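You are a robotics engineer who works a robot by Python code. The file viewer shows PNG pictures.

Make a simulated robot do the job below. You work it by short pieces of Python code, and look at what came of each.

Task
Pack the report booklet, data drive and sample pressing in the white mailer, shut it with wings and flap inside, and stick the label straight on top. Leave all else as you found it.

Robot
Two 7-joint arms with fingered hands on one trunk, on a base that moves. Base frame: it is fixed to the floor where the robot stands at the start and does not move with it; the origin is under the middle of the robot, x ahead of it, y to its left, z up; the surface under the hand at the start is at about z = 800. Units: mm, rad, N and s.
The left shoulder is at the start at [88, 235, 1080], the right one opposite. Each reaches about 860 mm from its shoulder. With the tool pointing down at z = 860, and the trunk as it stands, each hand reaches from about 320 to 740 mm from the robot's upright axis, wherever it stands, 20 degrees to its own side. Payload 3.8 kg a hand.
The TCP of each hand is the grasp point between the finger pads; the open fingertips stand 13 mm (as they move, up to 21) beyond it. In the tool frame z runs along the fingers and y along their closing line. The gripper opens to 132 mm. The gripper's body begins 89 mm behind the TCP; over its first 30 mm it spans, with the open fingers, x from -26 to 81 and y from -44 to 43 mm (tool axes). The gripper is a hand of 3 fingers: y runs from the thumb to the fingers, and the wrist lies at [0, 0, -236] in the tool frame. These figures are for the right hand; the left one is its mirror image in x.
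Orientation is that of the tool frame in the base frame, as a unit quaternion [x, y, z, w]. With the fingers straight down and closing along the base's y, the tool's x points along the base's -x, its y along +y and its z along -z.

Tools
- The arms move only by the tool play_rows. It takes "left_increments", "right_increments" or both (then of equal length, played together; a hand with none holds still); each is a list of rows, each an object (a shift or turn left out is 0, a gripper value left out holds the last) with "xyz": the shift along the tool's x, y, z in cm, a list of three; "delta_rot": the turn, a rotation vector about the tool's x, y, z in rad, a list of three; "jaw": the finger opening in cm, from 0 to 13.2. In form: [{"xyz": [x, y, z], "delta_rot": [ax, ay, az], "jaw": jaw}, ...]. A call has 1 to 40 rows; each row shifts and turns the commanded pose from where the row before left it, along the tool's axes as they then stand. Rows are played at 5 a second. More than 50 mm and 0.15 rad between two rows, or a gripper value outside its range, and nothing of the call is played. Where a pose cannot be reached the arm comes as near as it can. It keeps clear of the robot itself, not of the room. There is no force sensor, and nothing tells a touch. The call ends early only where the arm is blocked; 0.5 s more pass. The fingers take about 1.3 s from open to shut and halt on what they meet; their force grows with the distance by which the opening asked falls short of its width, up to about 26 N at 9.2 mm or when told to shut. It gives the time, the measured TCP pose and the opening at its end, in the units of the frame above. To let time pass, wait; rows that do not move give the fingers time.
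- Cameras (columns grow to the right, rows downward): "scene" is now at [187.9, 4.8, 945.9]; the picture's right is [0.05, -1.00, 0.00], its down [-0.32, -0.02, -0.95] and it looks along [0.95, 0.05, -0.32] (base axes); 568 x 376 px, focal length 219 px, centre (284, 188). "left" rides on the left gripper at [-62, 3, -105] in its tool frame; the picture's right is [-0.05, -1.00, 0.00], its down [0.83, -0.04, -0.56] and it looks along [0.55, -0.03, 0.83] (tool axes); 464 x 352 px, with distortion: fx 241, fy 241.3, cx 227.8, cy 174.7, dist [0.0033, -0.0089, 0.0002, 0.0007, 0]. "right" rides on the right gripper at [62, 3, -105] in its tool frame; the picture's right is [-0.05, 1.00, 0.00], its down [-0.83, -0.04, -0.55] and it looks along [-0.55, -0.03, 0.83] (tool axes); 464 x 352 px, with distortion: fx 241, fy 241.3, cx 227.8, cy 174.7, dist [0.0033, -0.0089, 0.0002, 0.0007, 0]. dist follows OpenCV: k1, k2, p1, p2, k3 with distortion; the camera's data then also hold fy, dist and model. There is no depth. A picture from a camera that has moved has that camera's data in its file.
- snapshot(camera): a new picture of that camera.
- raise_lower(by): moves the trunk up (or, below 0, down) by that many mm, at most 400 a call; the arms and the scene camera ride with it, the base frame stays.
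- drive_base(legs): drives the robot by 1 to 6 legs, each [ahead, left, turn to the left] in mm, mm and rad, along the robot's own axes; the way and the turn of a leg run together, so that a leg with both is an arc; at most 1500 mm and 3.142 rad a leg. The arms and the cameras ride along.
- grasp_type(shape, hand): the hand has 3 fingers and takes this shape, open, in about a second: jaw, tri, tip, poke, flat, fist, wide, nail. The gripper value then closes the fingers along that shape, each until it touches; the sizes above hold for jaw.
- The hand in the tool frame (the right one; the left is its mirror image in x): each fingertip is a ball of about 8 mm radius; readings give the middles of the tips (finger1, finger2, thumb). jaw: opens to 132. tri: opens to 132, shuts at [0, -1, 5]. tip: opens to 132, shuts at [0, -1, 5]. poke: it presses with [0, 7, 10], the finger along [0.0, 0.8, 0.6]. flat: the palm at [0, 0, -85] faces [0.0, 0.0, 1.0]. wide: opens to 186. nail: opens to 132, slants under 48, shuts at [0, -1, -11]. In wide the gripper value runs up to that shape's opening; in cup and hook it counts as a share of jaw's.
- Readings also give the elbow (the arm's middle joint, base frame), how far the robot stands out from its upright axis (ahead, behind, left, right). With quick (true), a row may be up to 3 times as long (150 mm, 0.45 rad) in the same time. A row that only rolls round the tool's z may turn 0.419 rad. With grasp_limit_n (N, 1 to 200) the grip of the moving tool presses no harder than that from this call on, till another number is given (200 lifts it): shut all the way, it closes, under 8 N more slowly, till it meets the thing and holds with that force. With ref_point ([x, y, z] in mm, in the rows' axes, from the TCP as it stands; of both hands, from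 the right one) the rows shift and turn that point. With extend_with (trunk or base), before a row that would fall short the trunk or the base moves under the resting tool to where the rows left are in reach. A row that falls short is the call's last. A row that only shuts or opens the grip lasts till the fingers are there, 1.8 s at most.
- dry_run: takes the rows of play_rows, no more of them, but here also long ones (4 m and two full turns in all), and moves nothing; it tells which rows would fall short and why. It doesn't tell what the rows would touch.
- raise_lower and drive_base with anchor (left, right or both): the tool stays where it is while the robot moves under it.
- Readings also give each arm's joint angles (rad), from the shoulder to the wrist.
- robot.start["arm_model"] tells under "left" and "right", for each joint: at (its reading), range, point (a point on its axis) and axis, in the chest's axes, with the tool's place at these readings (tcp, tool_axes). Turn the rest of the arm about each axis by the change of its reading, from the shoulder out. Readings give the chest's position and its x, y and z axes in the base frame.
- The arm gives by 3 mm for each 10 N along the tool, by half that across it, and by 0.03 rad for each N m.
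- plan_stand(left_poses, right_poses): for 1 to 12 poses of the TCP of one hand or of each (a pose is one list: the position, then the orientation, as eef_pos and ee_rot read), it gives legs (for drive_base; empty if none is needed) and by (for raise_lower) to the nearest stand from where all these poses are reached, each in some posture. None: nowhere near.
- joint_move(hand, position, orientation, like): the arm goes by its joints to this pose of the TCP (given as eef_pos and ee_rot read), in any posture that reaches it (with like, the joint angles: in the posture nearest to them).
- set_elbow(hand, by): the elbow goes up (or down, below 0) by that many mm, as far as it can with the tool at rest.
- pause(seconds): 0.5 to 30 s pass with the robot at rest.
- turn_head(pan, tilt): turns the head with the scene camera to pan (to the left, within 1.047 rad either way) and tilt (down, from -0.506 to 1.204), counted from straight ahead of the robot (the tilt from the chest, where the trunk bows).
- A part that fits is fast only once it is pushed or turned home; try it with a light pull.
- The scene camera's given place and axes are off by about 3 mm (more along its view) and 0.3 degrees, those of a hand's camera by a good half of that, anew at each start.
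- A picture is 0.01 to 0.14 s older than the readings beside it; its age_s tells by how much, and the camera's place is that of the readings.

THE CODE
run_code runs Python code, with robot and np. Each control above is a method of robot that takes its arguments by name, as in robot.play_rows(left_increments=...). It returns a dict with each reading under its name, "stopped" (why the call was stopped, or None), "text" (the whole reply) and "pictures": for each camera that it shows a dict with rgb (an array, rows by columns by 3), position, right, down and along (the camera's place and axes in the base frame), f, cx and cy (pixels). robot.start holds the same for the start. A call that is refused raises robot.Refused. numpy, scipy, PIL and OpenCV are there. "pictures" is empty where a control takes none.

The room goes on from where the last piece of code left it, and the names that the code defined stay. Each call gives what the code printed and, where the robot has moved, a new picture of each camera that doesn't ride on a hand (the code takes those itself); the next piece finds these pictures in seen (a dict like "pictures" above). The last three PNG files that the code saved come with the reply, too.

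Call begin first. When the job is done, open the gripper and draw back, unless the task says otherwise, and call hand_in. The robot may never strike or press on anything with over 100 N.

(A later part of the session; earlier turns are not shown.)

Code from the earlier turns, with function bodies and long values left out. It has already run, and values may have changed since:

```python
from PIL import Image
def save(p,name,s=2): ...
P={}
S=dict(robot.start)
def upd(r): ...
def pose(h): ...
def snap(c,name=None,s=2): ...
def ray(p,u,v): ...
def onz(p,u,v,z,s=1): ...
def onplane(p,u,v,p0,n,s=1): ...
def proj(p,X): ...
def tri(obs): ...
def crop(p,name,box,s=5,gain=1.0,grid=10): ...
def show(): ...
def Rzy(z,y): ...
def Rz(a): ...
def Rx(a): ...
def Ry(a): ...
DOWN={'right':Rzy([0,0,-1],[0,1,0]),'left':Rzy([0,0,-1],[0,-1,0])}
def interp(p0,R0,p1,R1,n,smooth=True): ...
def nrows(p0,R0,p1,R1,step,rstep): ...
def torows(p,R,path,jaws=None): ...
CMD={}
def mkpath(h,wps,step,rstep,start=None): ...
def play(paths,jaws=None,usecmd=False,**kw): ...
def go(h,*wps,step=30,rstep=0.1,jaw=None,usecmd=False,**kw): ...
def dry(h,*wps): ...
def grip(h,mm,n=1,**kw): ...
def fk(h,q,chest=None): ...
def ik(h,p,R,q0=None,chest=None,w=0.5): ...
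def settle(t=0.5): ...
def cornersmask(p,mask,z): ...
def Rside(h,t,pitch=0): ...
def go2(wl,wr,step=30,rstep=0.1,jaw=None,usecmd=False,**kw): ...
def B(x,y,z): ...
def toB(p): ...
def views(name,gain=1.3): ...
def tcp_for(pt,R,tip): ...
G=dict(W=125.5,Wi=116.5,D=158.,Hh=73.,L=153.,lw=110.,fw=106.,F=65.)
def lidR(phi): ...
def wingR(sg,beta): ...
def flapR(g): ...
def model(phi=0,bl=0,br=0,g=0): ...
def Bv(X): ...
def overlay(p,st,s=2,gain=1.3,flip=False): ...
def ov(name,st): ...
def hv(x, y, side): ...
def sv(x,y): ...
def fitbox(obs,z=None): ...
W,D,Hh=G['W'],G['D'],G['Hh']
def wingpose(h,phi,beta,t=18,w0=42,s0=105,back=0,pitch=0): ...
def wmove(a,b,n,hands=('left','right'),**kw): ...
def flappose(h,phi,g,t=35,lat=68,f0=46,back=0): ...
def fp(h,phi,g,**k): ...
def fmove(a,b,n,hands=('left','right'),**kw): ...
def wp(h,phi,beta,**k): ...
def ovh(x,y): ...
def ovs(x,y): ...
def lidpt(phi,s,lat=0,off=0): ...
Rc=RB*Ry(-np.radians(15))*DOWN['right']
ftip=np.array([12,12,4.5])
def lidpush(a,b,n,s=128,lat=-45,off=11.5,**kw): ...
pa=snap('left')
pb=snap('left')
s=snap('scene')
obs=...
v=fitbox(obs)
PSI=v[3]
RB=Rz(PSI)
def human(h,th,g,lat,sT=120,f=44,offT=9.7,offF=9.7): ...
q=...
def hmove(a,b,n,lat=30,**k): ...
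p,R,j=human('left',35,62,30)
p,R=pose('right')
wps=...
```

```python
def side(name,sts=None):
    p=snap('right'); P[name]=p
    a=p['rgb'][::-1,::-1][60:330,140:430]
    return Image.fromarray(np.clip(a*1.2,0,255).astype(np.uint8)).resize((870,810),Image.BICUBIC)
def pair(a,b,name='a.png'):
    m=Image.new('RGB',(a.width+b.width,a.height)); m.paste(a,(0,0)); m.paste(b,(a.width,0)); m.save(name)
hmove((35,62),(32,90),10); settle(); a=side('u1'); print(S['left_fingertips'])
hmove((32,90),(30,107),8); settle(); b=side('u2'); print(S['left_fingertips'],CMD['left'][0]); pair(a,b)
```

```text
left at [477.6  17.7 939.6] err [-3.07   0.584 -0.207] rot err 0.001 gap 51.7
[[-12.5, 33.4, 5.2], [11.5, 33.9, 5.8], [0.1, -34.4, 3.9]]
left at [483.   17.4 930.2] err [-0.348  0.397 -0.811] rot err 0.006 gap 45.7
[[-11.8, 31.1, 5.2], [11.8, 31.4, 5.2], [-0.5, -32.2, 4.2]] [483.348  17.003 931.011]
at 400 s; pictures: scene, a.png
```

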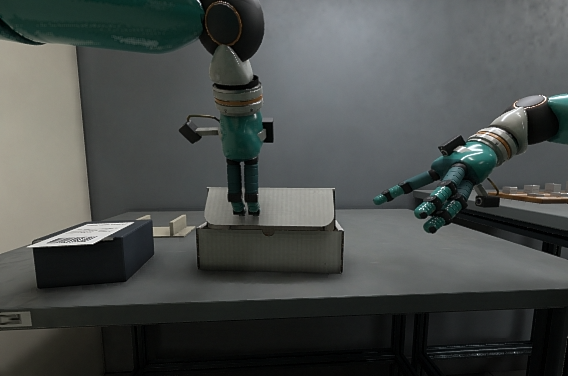

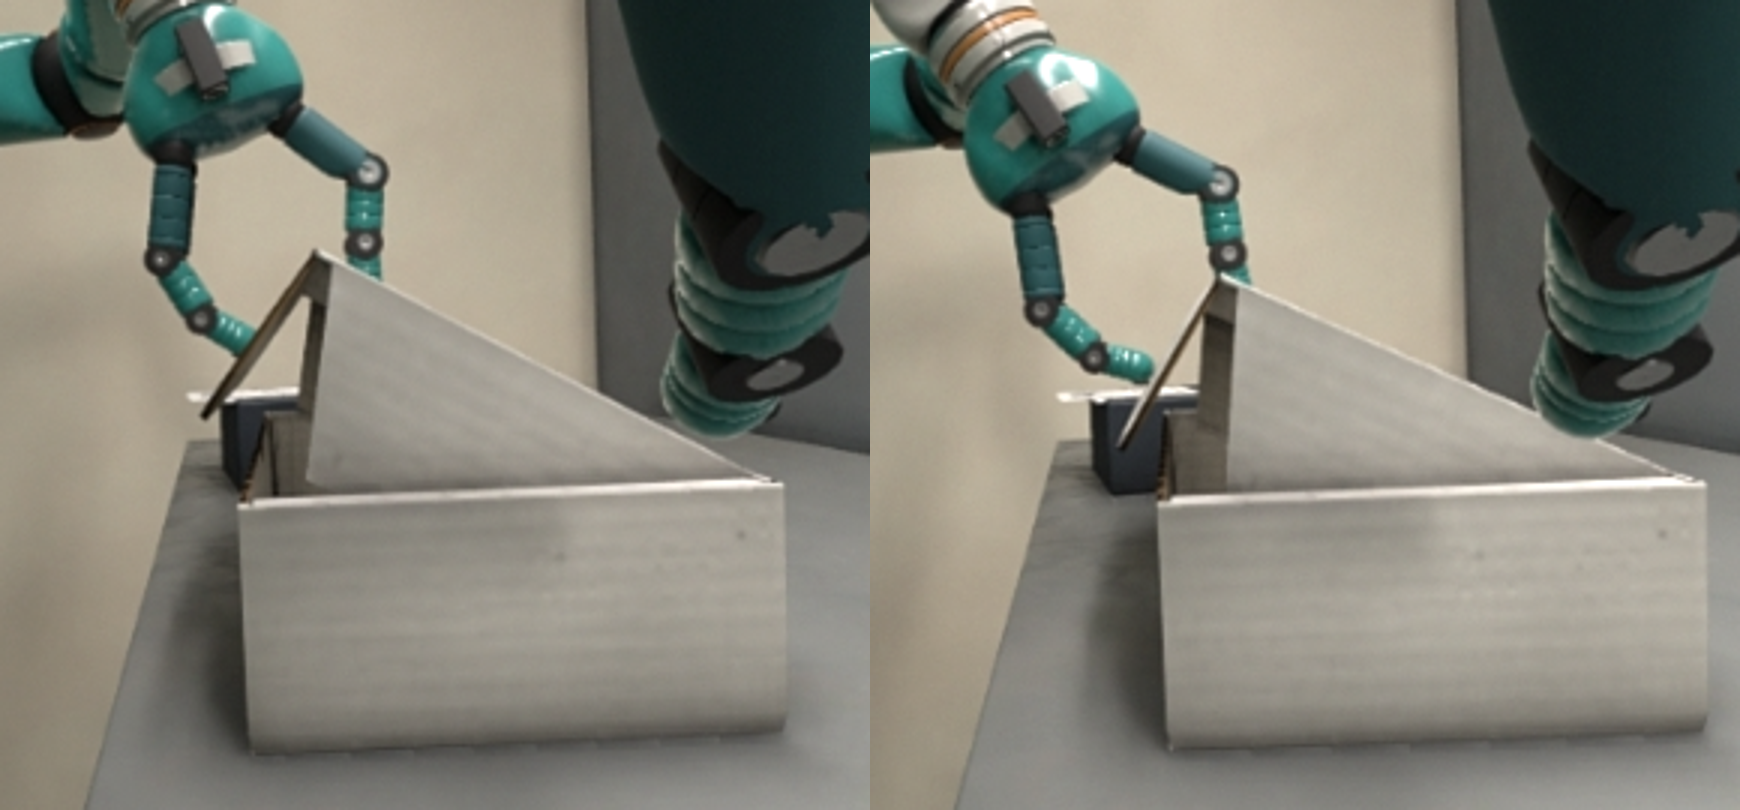

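```python
def sd(x,y):
    x=x-870 if x>=870 else x; return 464-(140+x/3)-0.5,352-(60+y/3)-0.5
s=snap('scene'); crop(s,'b',(180,170,360,290),6,1.4)
u=P['u2']
obs=[(u,sd(1704,483),(1,-W,0),1),(u,sd(1158,505),(-D,-W,0),1),(u,sd(1170,748),(-D,-W,-Hh),1),(u,sd(1704,728),(1,-W,-Hh),1),(u,sd(1166,412),(-D,W,0),1),(s,(196.3,229.5),(-D,W,0),1),(s,(344,231),(-D,-W,0),1)]
v=fitbox(obs); H0=v[:3]; PSI=v[3]; RB=Rz(PSI)
def lidstate(u,cr,tp):
    c=toB(onplane(u,*sd(*cr),B(0,-111,0),RB.apply([0,1,0]))); t=toB(onplane(u,*sd(*tp),B(0,-92,0),RB.apply([0,1,0])))
    th=np.degrees(np.arctan2(c[2],-c[0])); print(c,t,'L %.1f theta %.1f F %.1f gamma %.1f'%(np.hypot(c[0],c[2]),th,np.hypot(*(t-c)[[0,2]]),th-np.degrees(np.arctan2((t-c)[2],-(t-c)[0]))))
lidstate(u,(1222,276),(1120,449))
p,R=pose('left')
for t_ in S['left_fingertips']: print(toB(p+R.apply(t_)))
Rg=Rside('right',62)
def gpose(back): return B(-78.5,-114,-28)-Rg.apply([0,0,-4+back]),Rg
dry('right',gpose(70),gpose(0))
upd(robot.grasp_type(shape='wide',hand='right'))
go('right',gpose(70),step=15); go('right',gpose(30),step=10); settle(); views('t26')
```

```text
[630.48  -23.759 874.56   -0.093] [ 0.6 -0.2 -0.5  0.4  0.2  0.4 -0.6 -0.2  0.2  0.4 -0.   0.   0.4  1.1  0.2]
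[-135.937 -111.      67.442] [-171.64   -92.      11.309] L 151.7 theta 26.4 F 66.5 gamma 83.9
[-174.544   37.491   34.613]
[-173.524   13.912   34.422]
[-121.229   29.01    69.558]
every row is in reach
right fingertips at the last pose, as now bent (base frame): [[466.0, -121.0, 832.0], [467.0, -109.0, 852.0], [615.0, -130.0, 842.0]]
right at [ 536.7 -187.8  876.5] err [ 0.438  0.166 -1.045] rot err 0.007 gap 185.3
right at [ 538.9 -153.5  859.1] err [-0.655 -0.698  0.334] rot err 0.008 gap 185.3
at 405 s; pictures: scene, b.png, t26_h.png, t26_s.png
```

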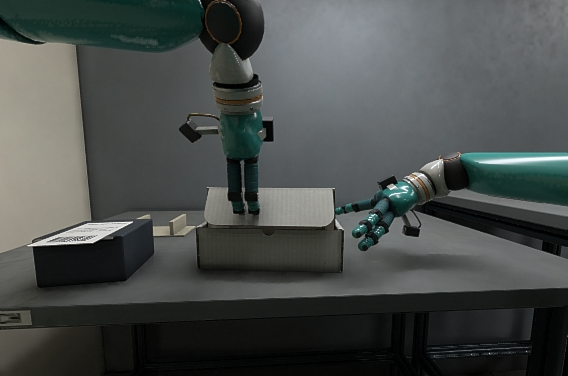

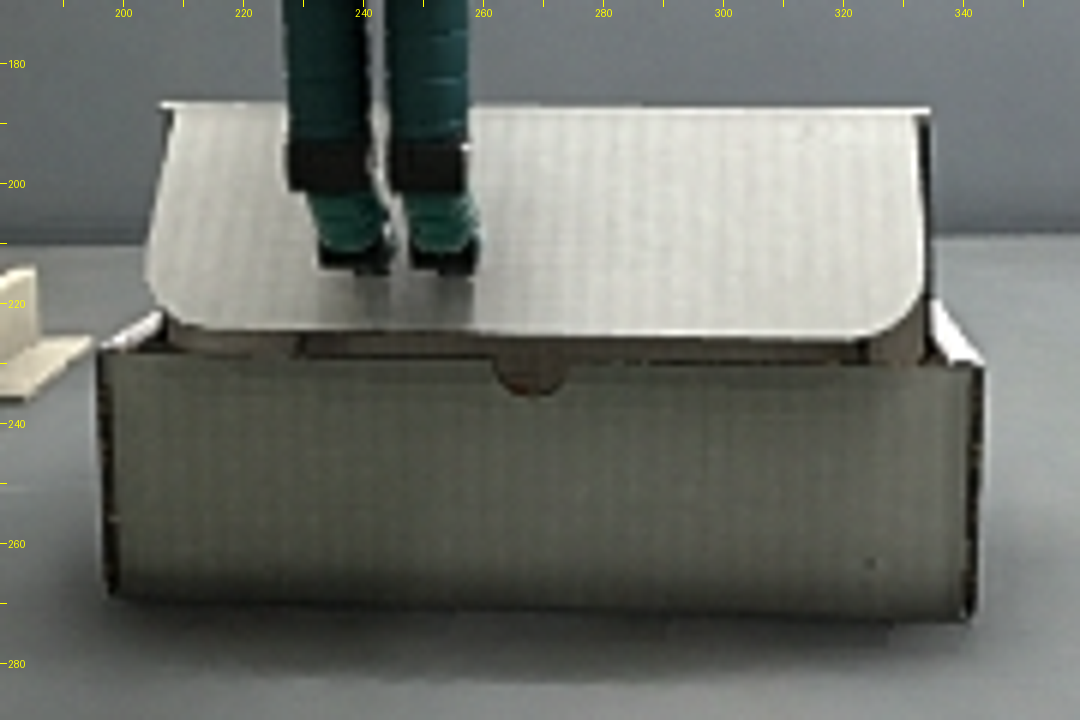

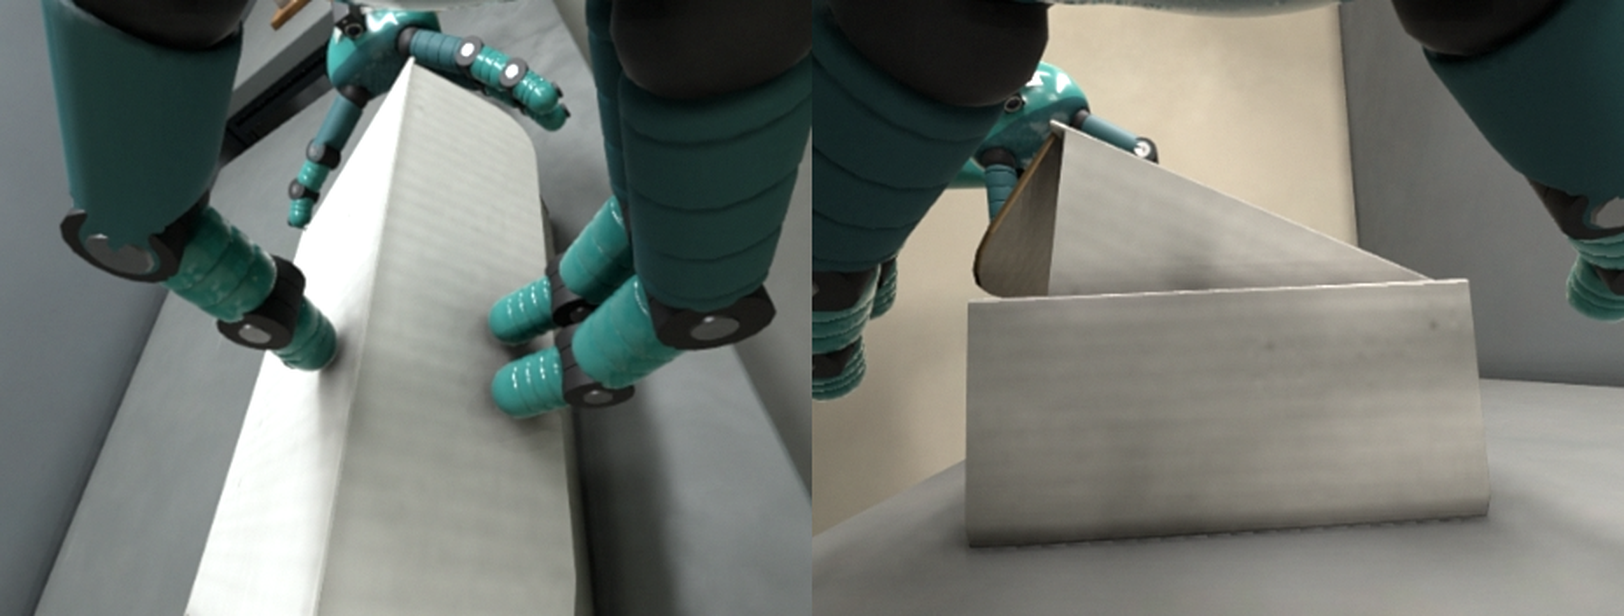

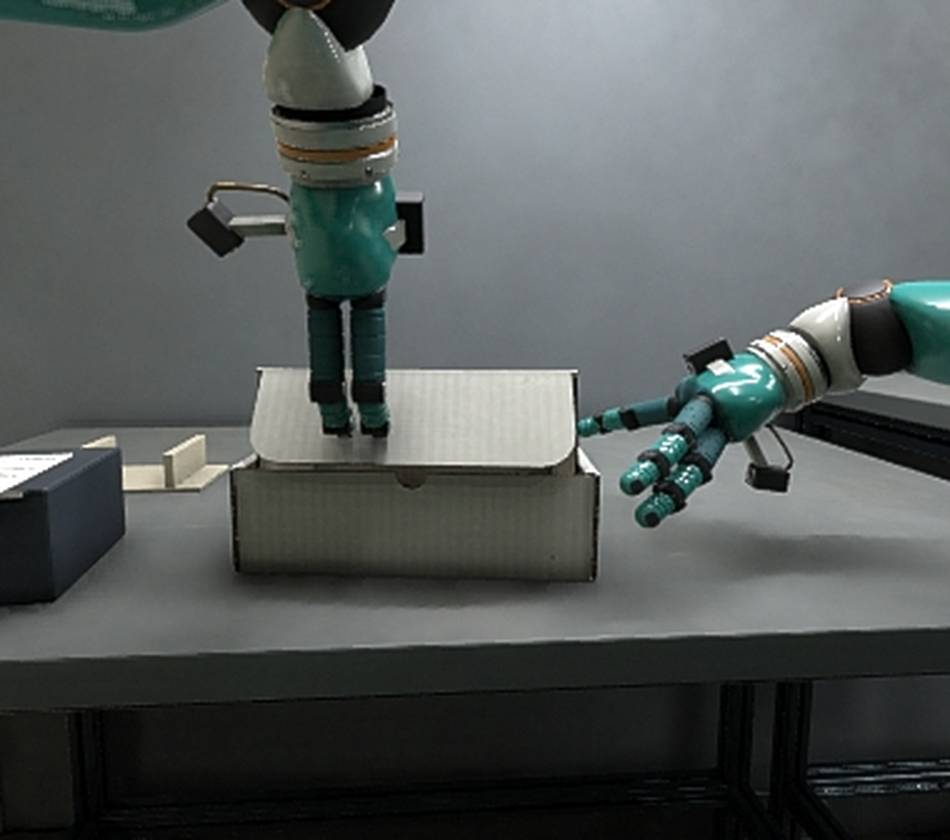

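```python
go('right',gpose(-1),step=6)
grip('right',172,2); grip('right',140,4,grasp_limit_n=10)
p,R=pose('right')
for t_ in S['right_fingertips']: print(toB(p+R.apply(t_)))
views('t27')
```

```text
right at [ 540.8 -125.5  845.2] err [-1.306  0.05   0.988] rot err 0.003 gap 185.3
right gap 173.5 [[12.4, 93.3, -5.8], [-11.7, 95.3, -9.1], [0.2, -92.5, -7.8]]
right gap 168.1 [[11.6, 87.6, -4.3], [-11.8, 91.7, -6.8], [0.1, -91.3, -6.4]]
[-166.675 -119.976  -38.035]
[-170.867 -111.125  -16.247]
[  12.179 -115.97   -26.323]
at 410 s; pictures: scene, t27_h.png, t27_s.png
```

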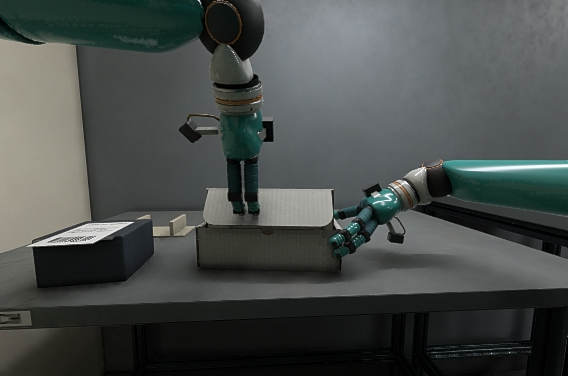

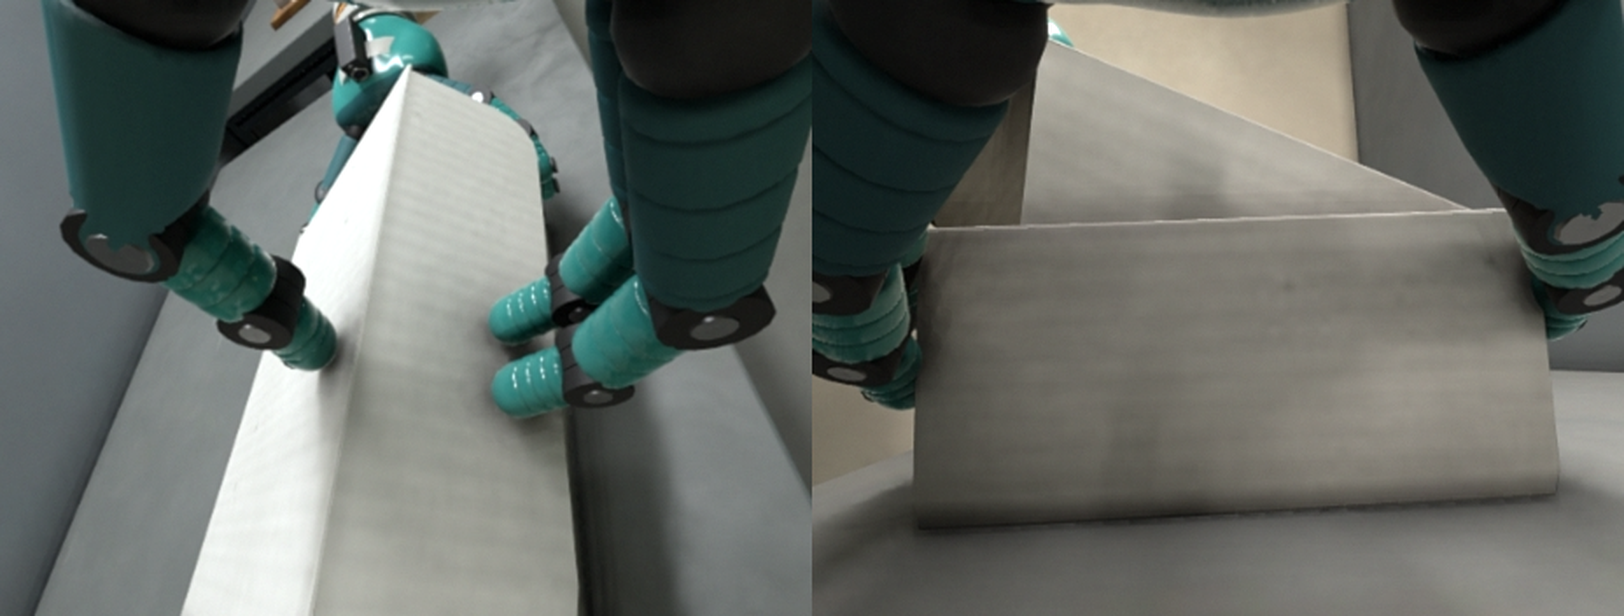

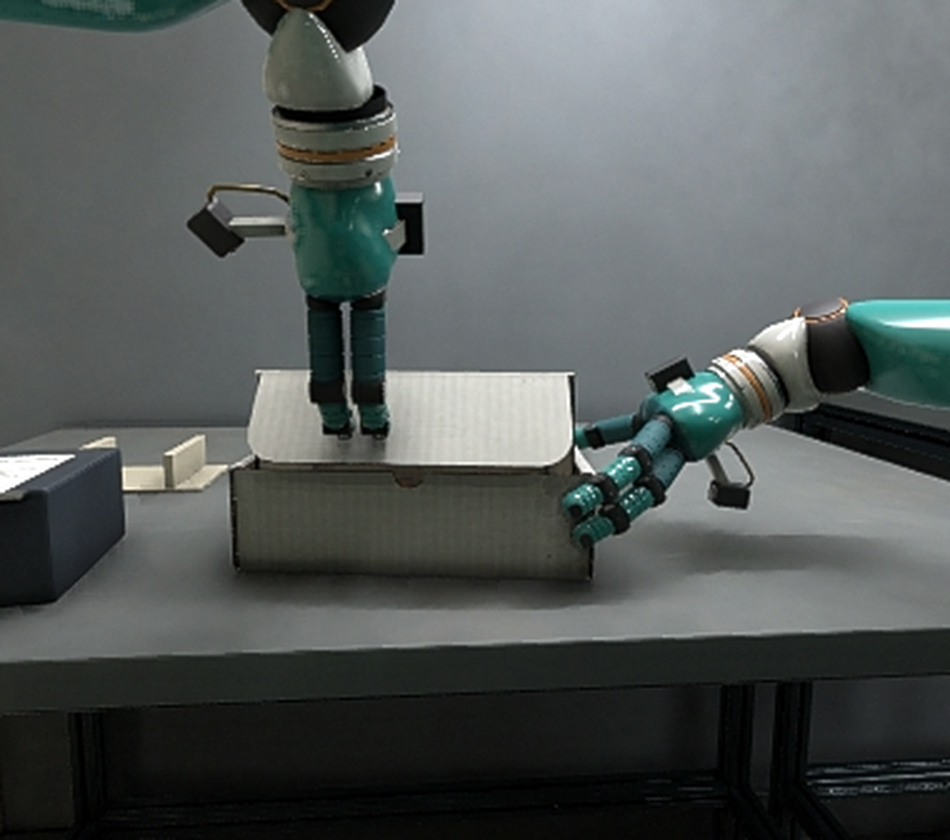

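```python
H0=H0+[0,2,0]
p,R,j=human('left',30,108,28); print(j,toB(p))
go('left',(p,R),step=3,jaw=j); settle(); views('t28'); ov('t28',(60,88,88,108))
p,R=pose('left')
for t_ in S['left_fingertips']: print(toB(p+R.apply(t_)))
```

```text
44.417962777916685 [-128.499   28.      55.066]
left at [505.5  19.4 931.5] err [0.35  1.303 1.874] rot err 0.004 gap 46.5
[-151.012   40.938   36.499]
[-150.669   17.237   36.69 ]
[-98.881  28.514  71.148]
at 412 s; pictures: scene, t28_s.png, ov_h.png, ov_s.png
```

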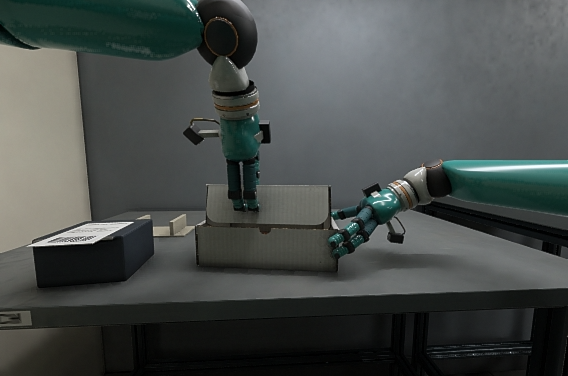

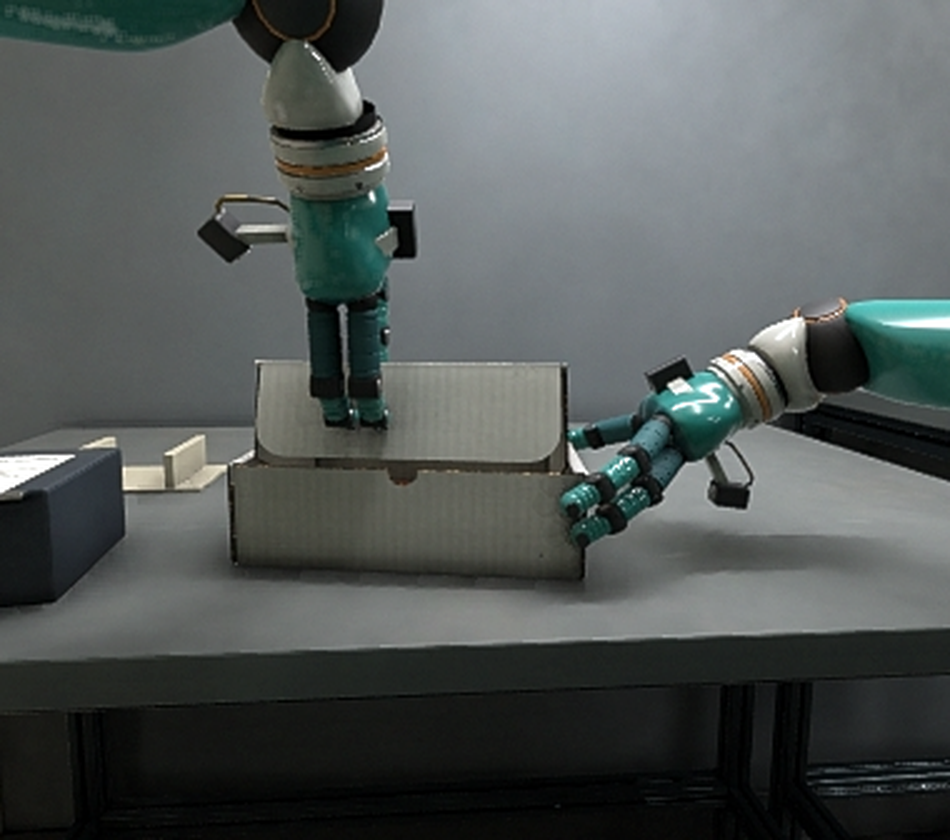

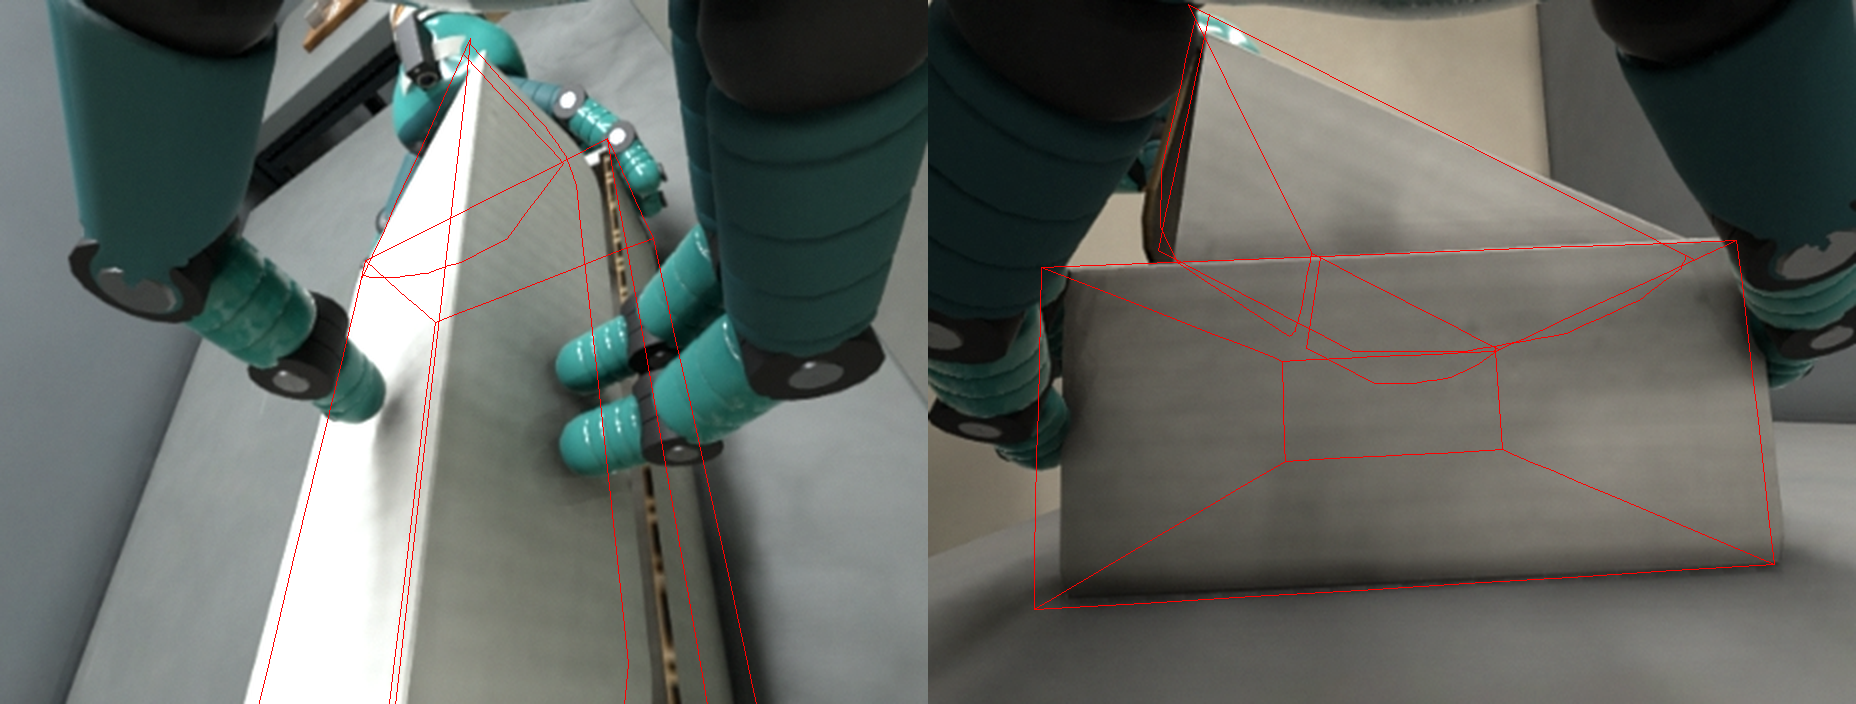

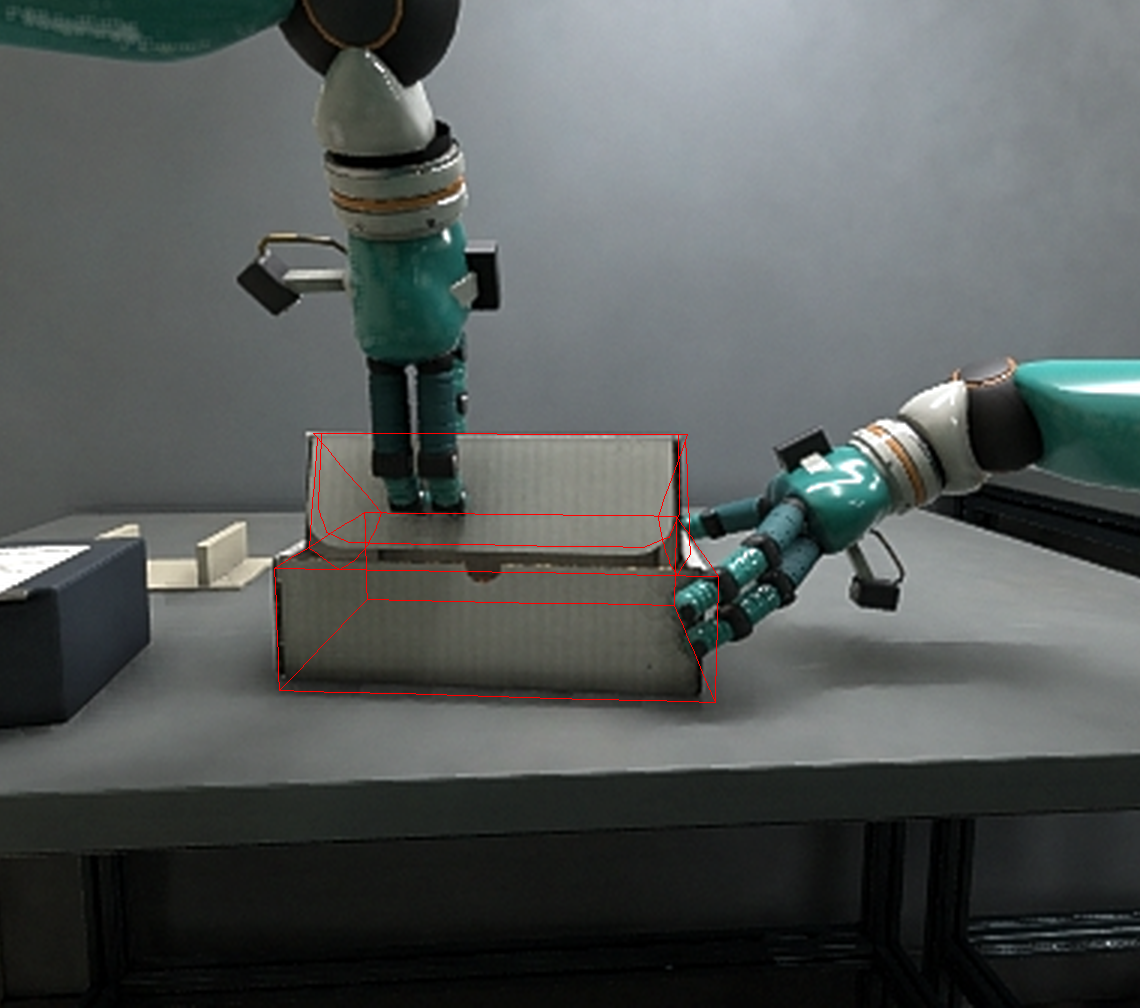

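```python
l=P['t28l']
def lft(x,y): return 464-x/2-0.5,352-y/2-0.5
for uv in [(607,200),(655,600),(668,700)]: print('rim inner',toB(onz(l,*lft(*uv),H0[2])))
for uv in [(602,200),(640,600),(650,670)]: print('tip',toB(onz(l,*lft(*uv),H0[2]+9)))
p,R=CMD['left']
go('left',(p+RB.apply([6.5,0,-4]),R),step=2,usecmd=True); settle(); views('t29')
l=P['t29l']; Image.fromarray(np.clip(l['rgb'][::-1,::-1][0:352,180:400]*1.2,0,255).astype(np.uint8)).resize((880,1408),Image.BICUBIC).save('a.png')
```

```text
rim inner [-153.352  -83.963    0.   ]
rim inner [-149.472   71.499    0.   ]
rim inner [-149.252   92.636    0.   ]
tip [-153.565  -74.147    9.   ]
tip [-148.29    72.613    9.   ]
tip [-148.577   87.043    9.   ]
left at [513.6  19.2 927.2] err [1.978 1.709 1.574] rot err 0.004 gap 44.9
at 414 s; pictures: scene, t29_h.png, t29_s.png, a.png
```

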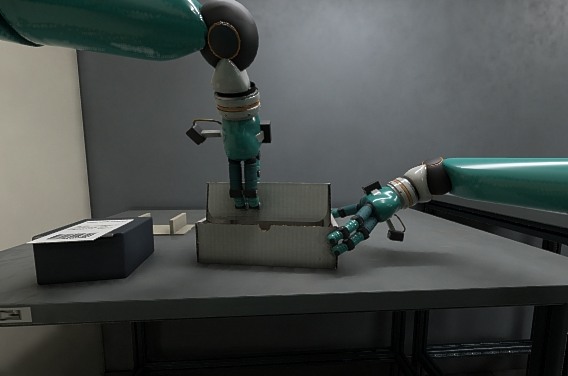

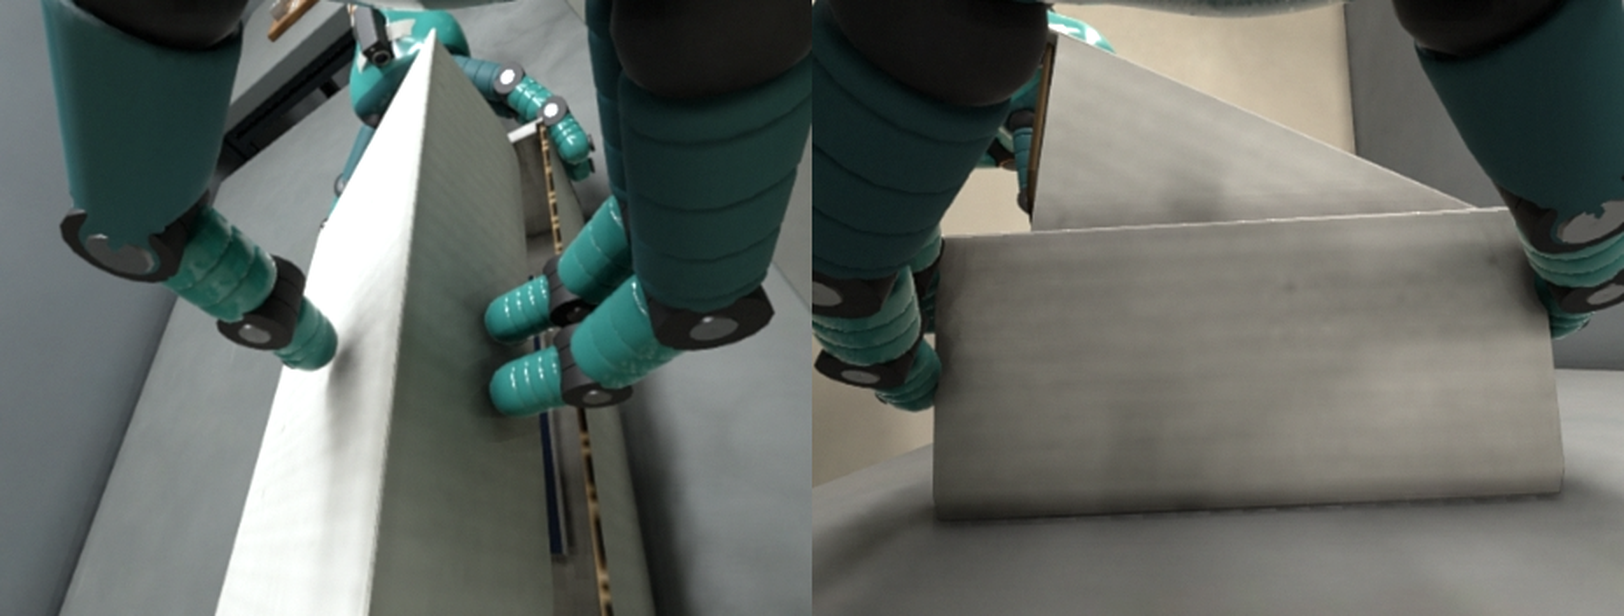

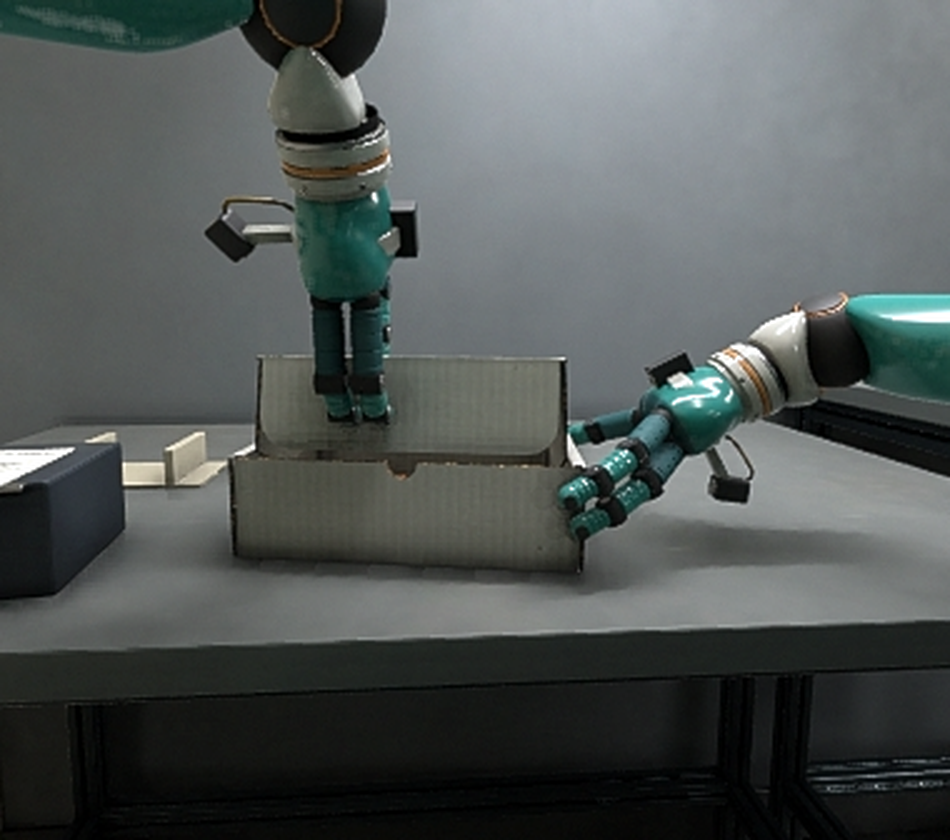

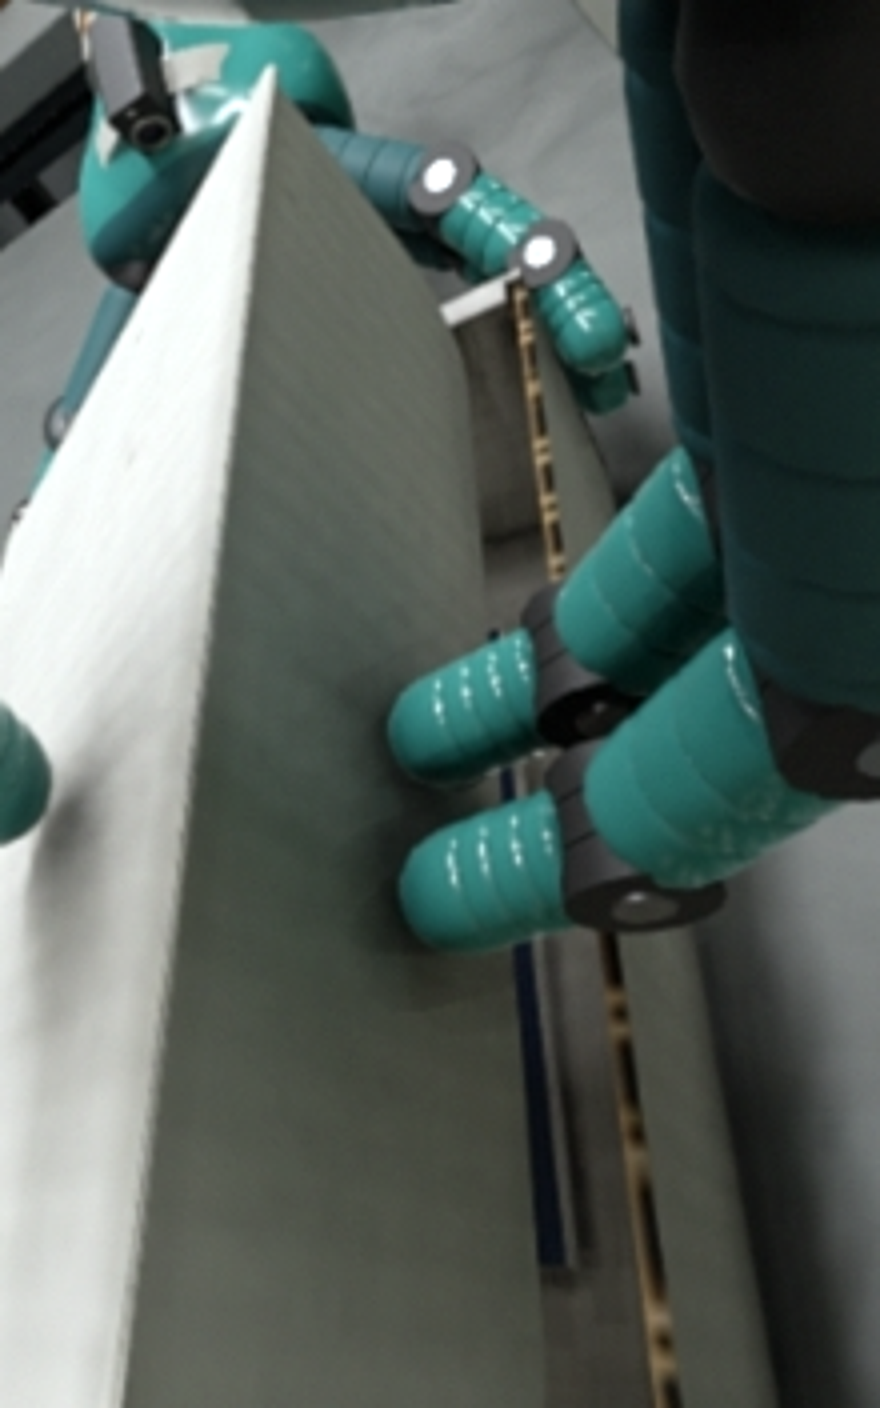

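```python
p,R=CMD['left']
go('left',(p+RB.apply([-4,0,-18]),RB*Ry(-0.06)*RB.inv()*R),step=2.5,usecmd=True); settle(); views('t30')
p,R=pose('left')
for t_ in S['left_fingertips']: print(toB(p+R.apply(t_)))
```

```text
left at [510.2  18.  910. ] err [2.56  0.136 2.374] rot err 0.003 gap 45.9
[-144.755   40.112   12.729]
[-145.243   16.513   11.859]
[-94.902  27.572  51.238]
at 416 s; pictures: scene, t30_h.png, t30_s.png
```

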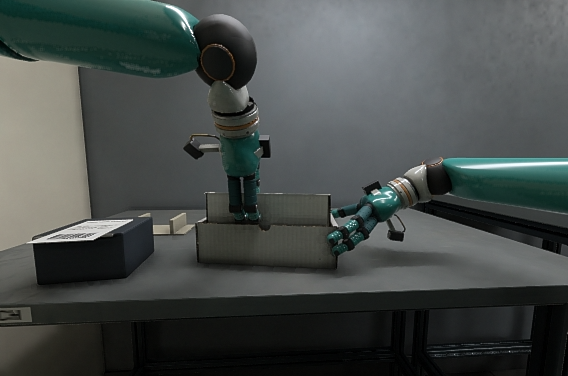

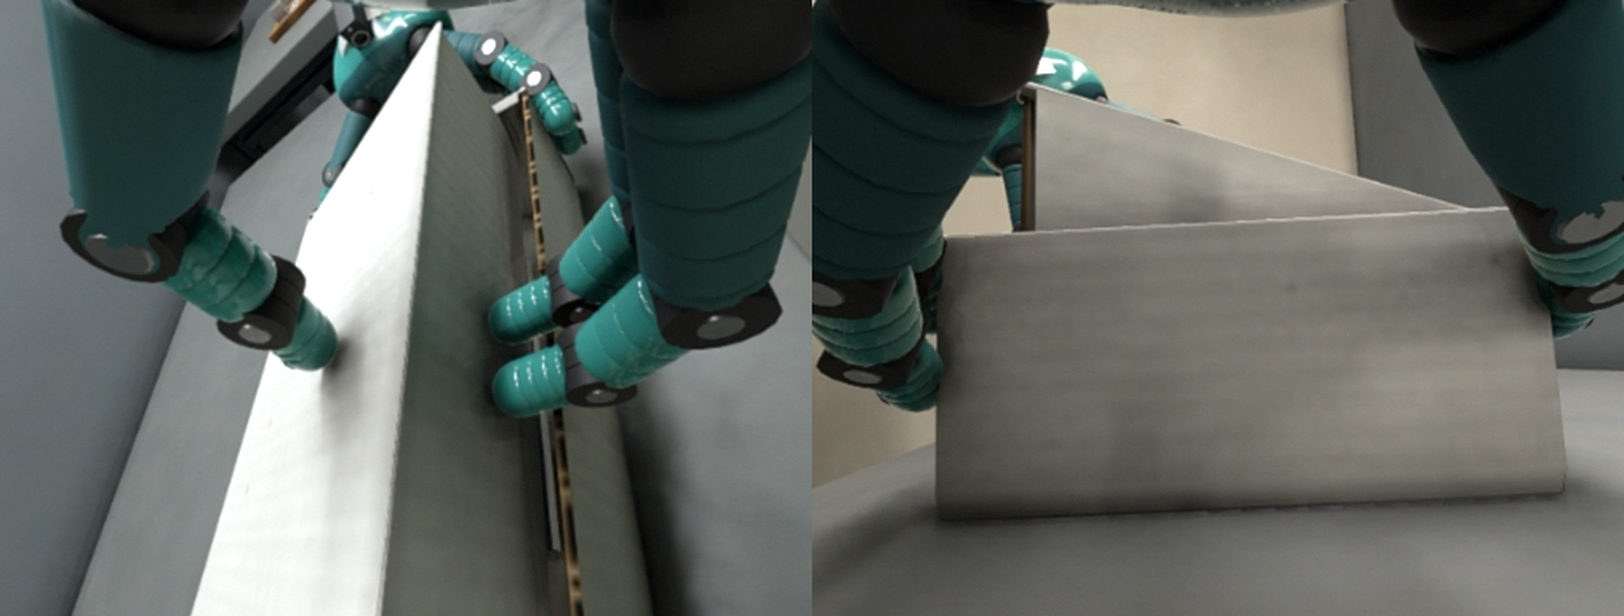

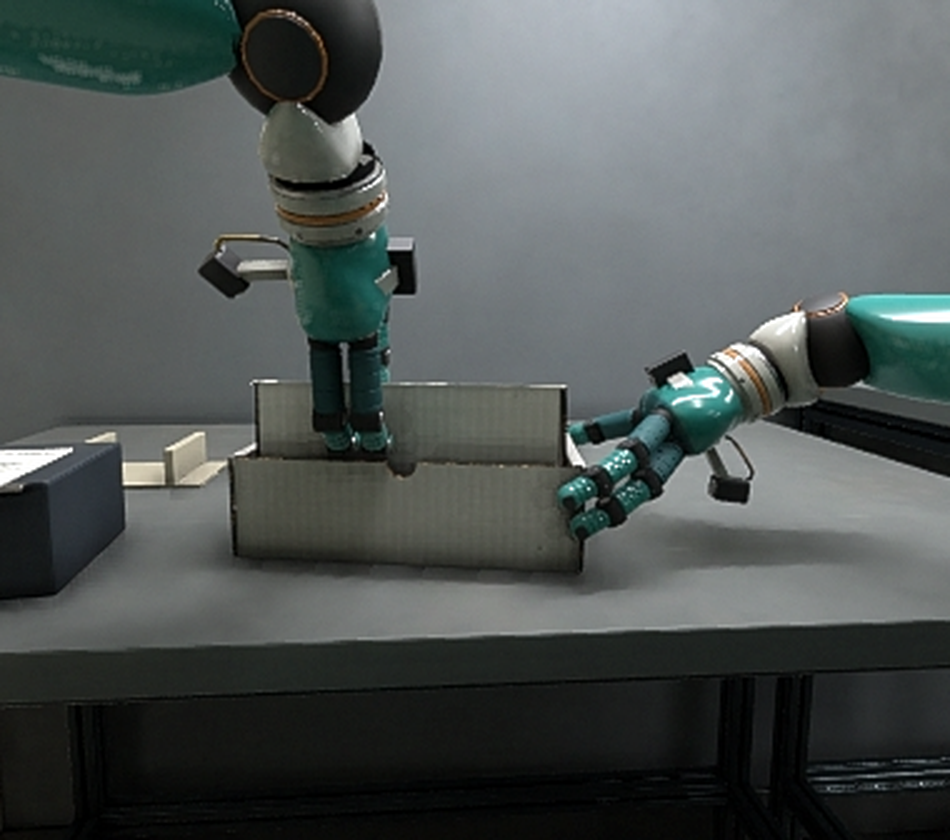

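```python
def thumbpose(T,pitch,j):
    R=RB*Ry(-np.radians(pitch))*Rzy([0,0,-1],[-1,0,0]); return B(*T)-R.apply([0,-(j/2+9),4.1]),R
p,R=pose('left'); T0=toB(p+R.apply(S['left_fingertips'][2])); pit=np.degrees(np.arctan2(R.as_matrix()[0,2],-R.as_matrix()[2,2])); print(T0,pit)
n=12; path=[];jw=[]
for i in range(1,n+1):
    a=i/n; j=45+30*min(1,a*1.5); path.append(thumbpose(T0+[-2*a,0,-5*a],pit+(5-pit)*a,j)); jw.append(j)
play({'left':path},{'left':jw}); views('t31')
play({'left':[thumbpose(T0+[-2-7*a,0,-5-20*a],5,75) for a in np.linspace(0.1,1,10)]}); settle(); views('t32')
p,R=pose('left')
for t_ in S['left_fingertips']: print(toB(p+R.apply(t_)))
```

```text
[-94.902  27.572  51.238] 37.10730381133477
left at [491.2  19.  918.5] err [ 1.108 -0.077 -2.329] rot err 0.002 gap 76.3
left at [482.7  20.1 903.4] err [-0.423  0.371  2.571] rot err 0.004 gap 75.8
[-196.847   39.92    18.671]
[-195.42    15.924   19.937]
[-104.52    28.349   29.435]
at 422 s; pictures: scene, t31_s.png, t32_h.png, t32_s.png
```

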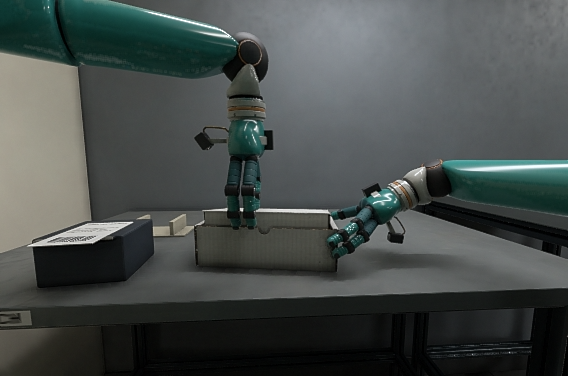

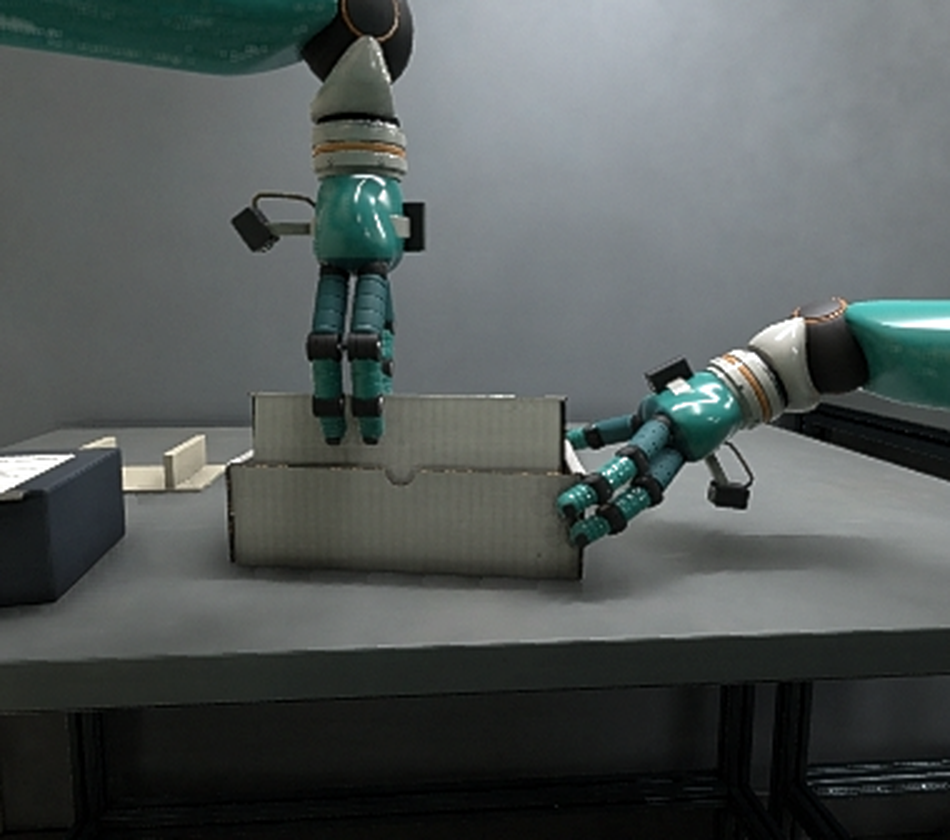

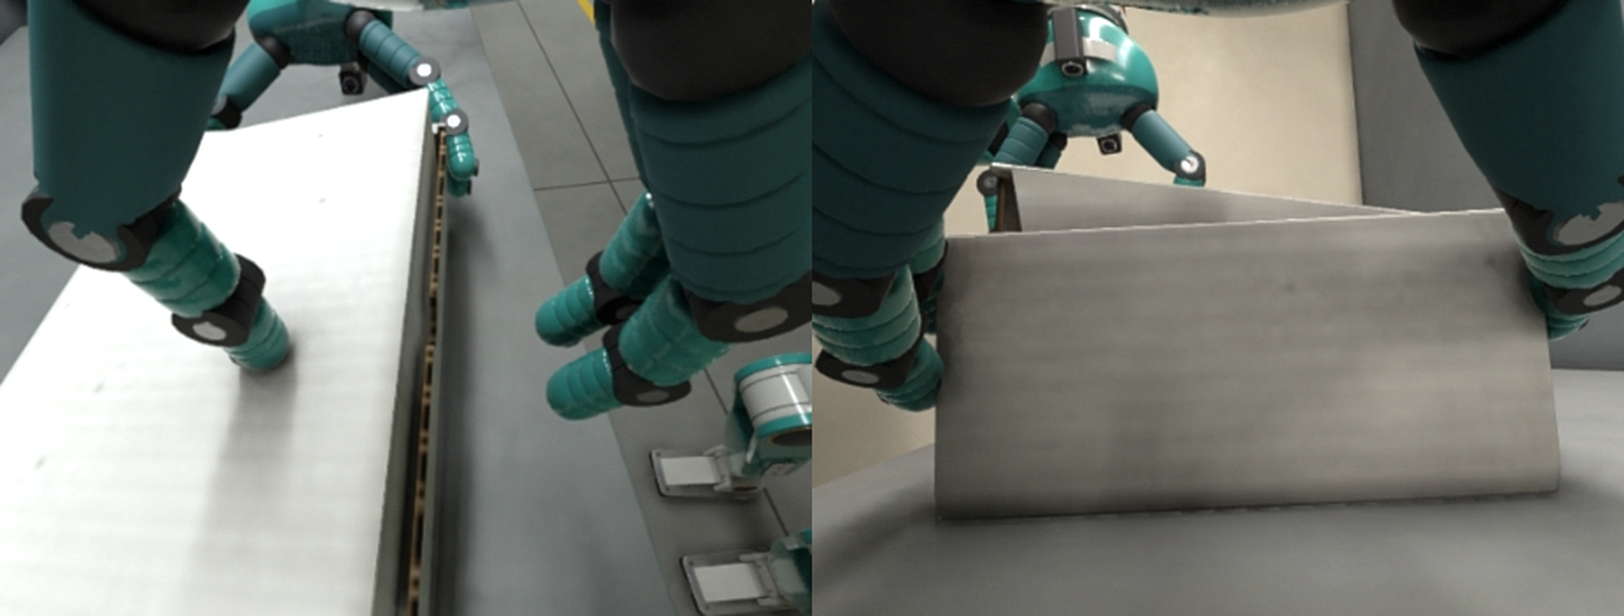

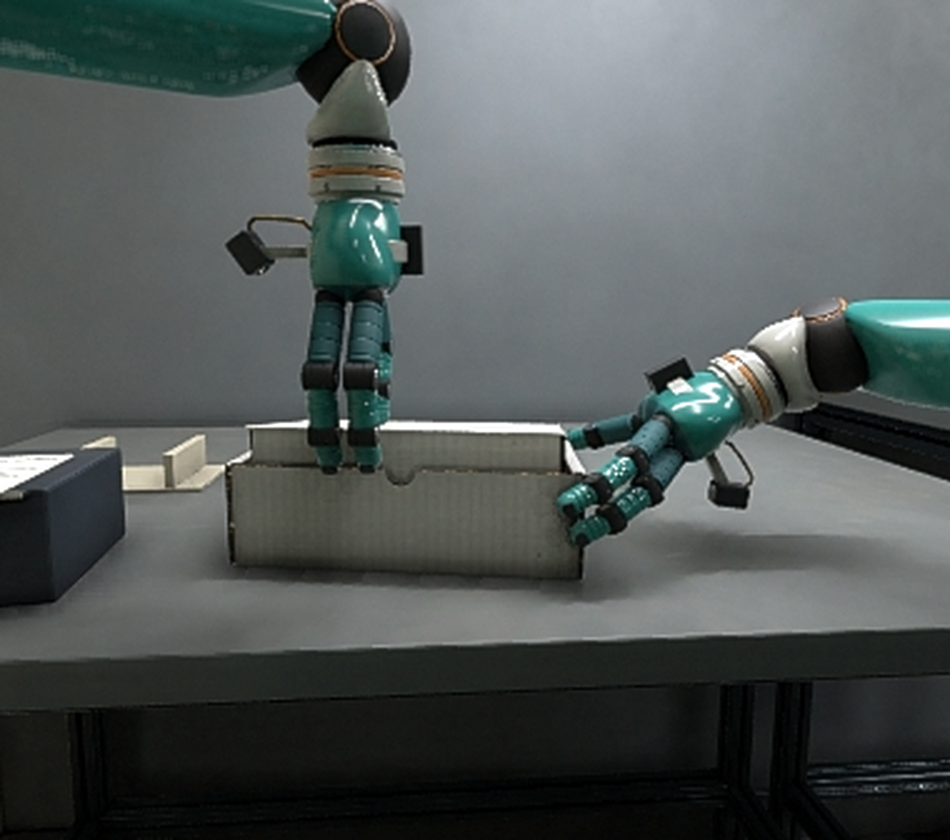

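```python
Tn=np.array([-104.5,28,28.])
play({'left':[thumbpose(Tn+[-2*a,0,-19*a],5,75) for a in np.linspace(0.1,1,10)]}); settle(); views('t33')
p,R=pose('left')
for t_ in S['left_fingertips']: print(t_,toB(p+R.apply(t_)))
```

```text
left at [480.   19.9 882.7] err [-0.576 -0.498 -0.891] rot err 0.010 gap 75.8
[-12.0, 46.4, 6.1] [-199.54    39.548   -2.225]
[12.0, 44.9, 5.0] [-198.101   15.542   -1.197]
[0.4, -46.1, 2.8] [-107.646   27.207    8.909]
at 425 s; pictures: scene, t33_h.png, t33_s.png
```

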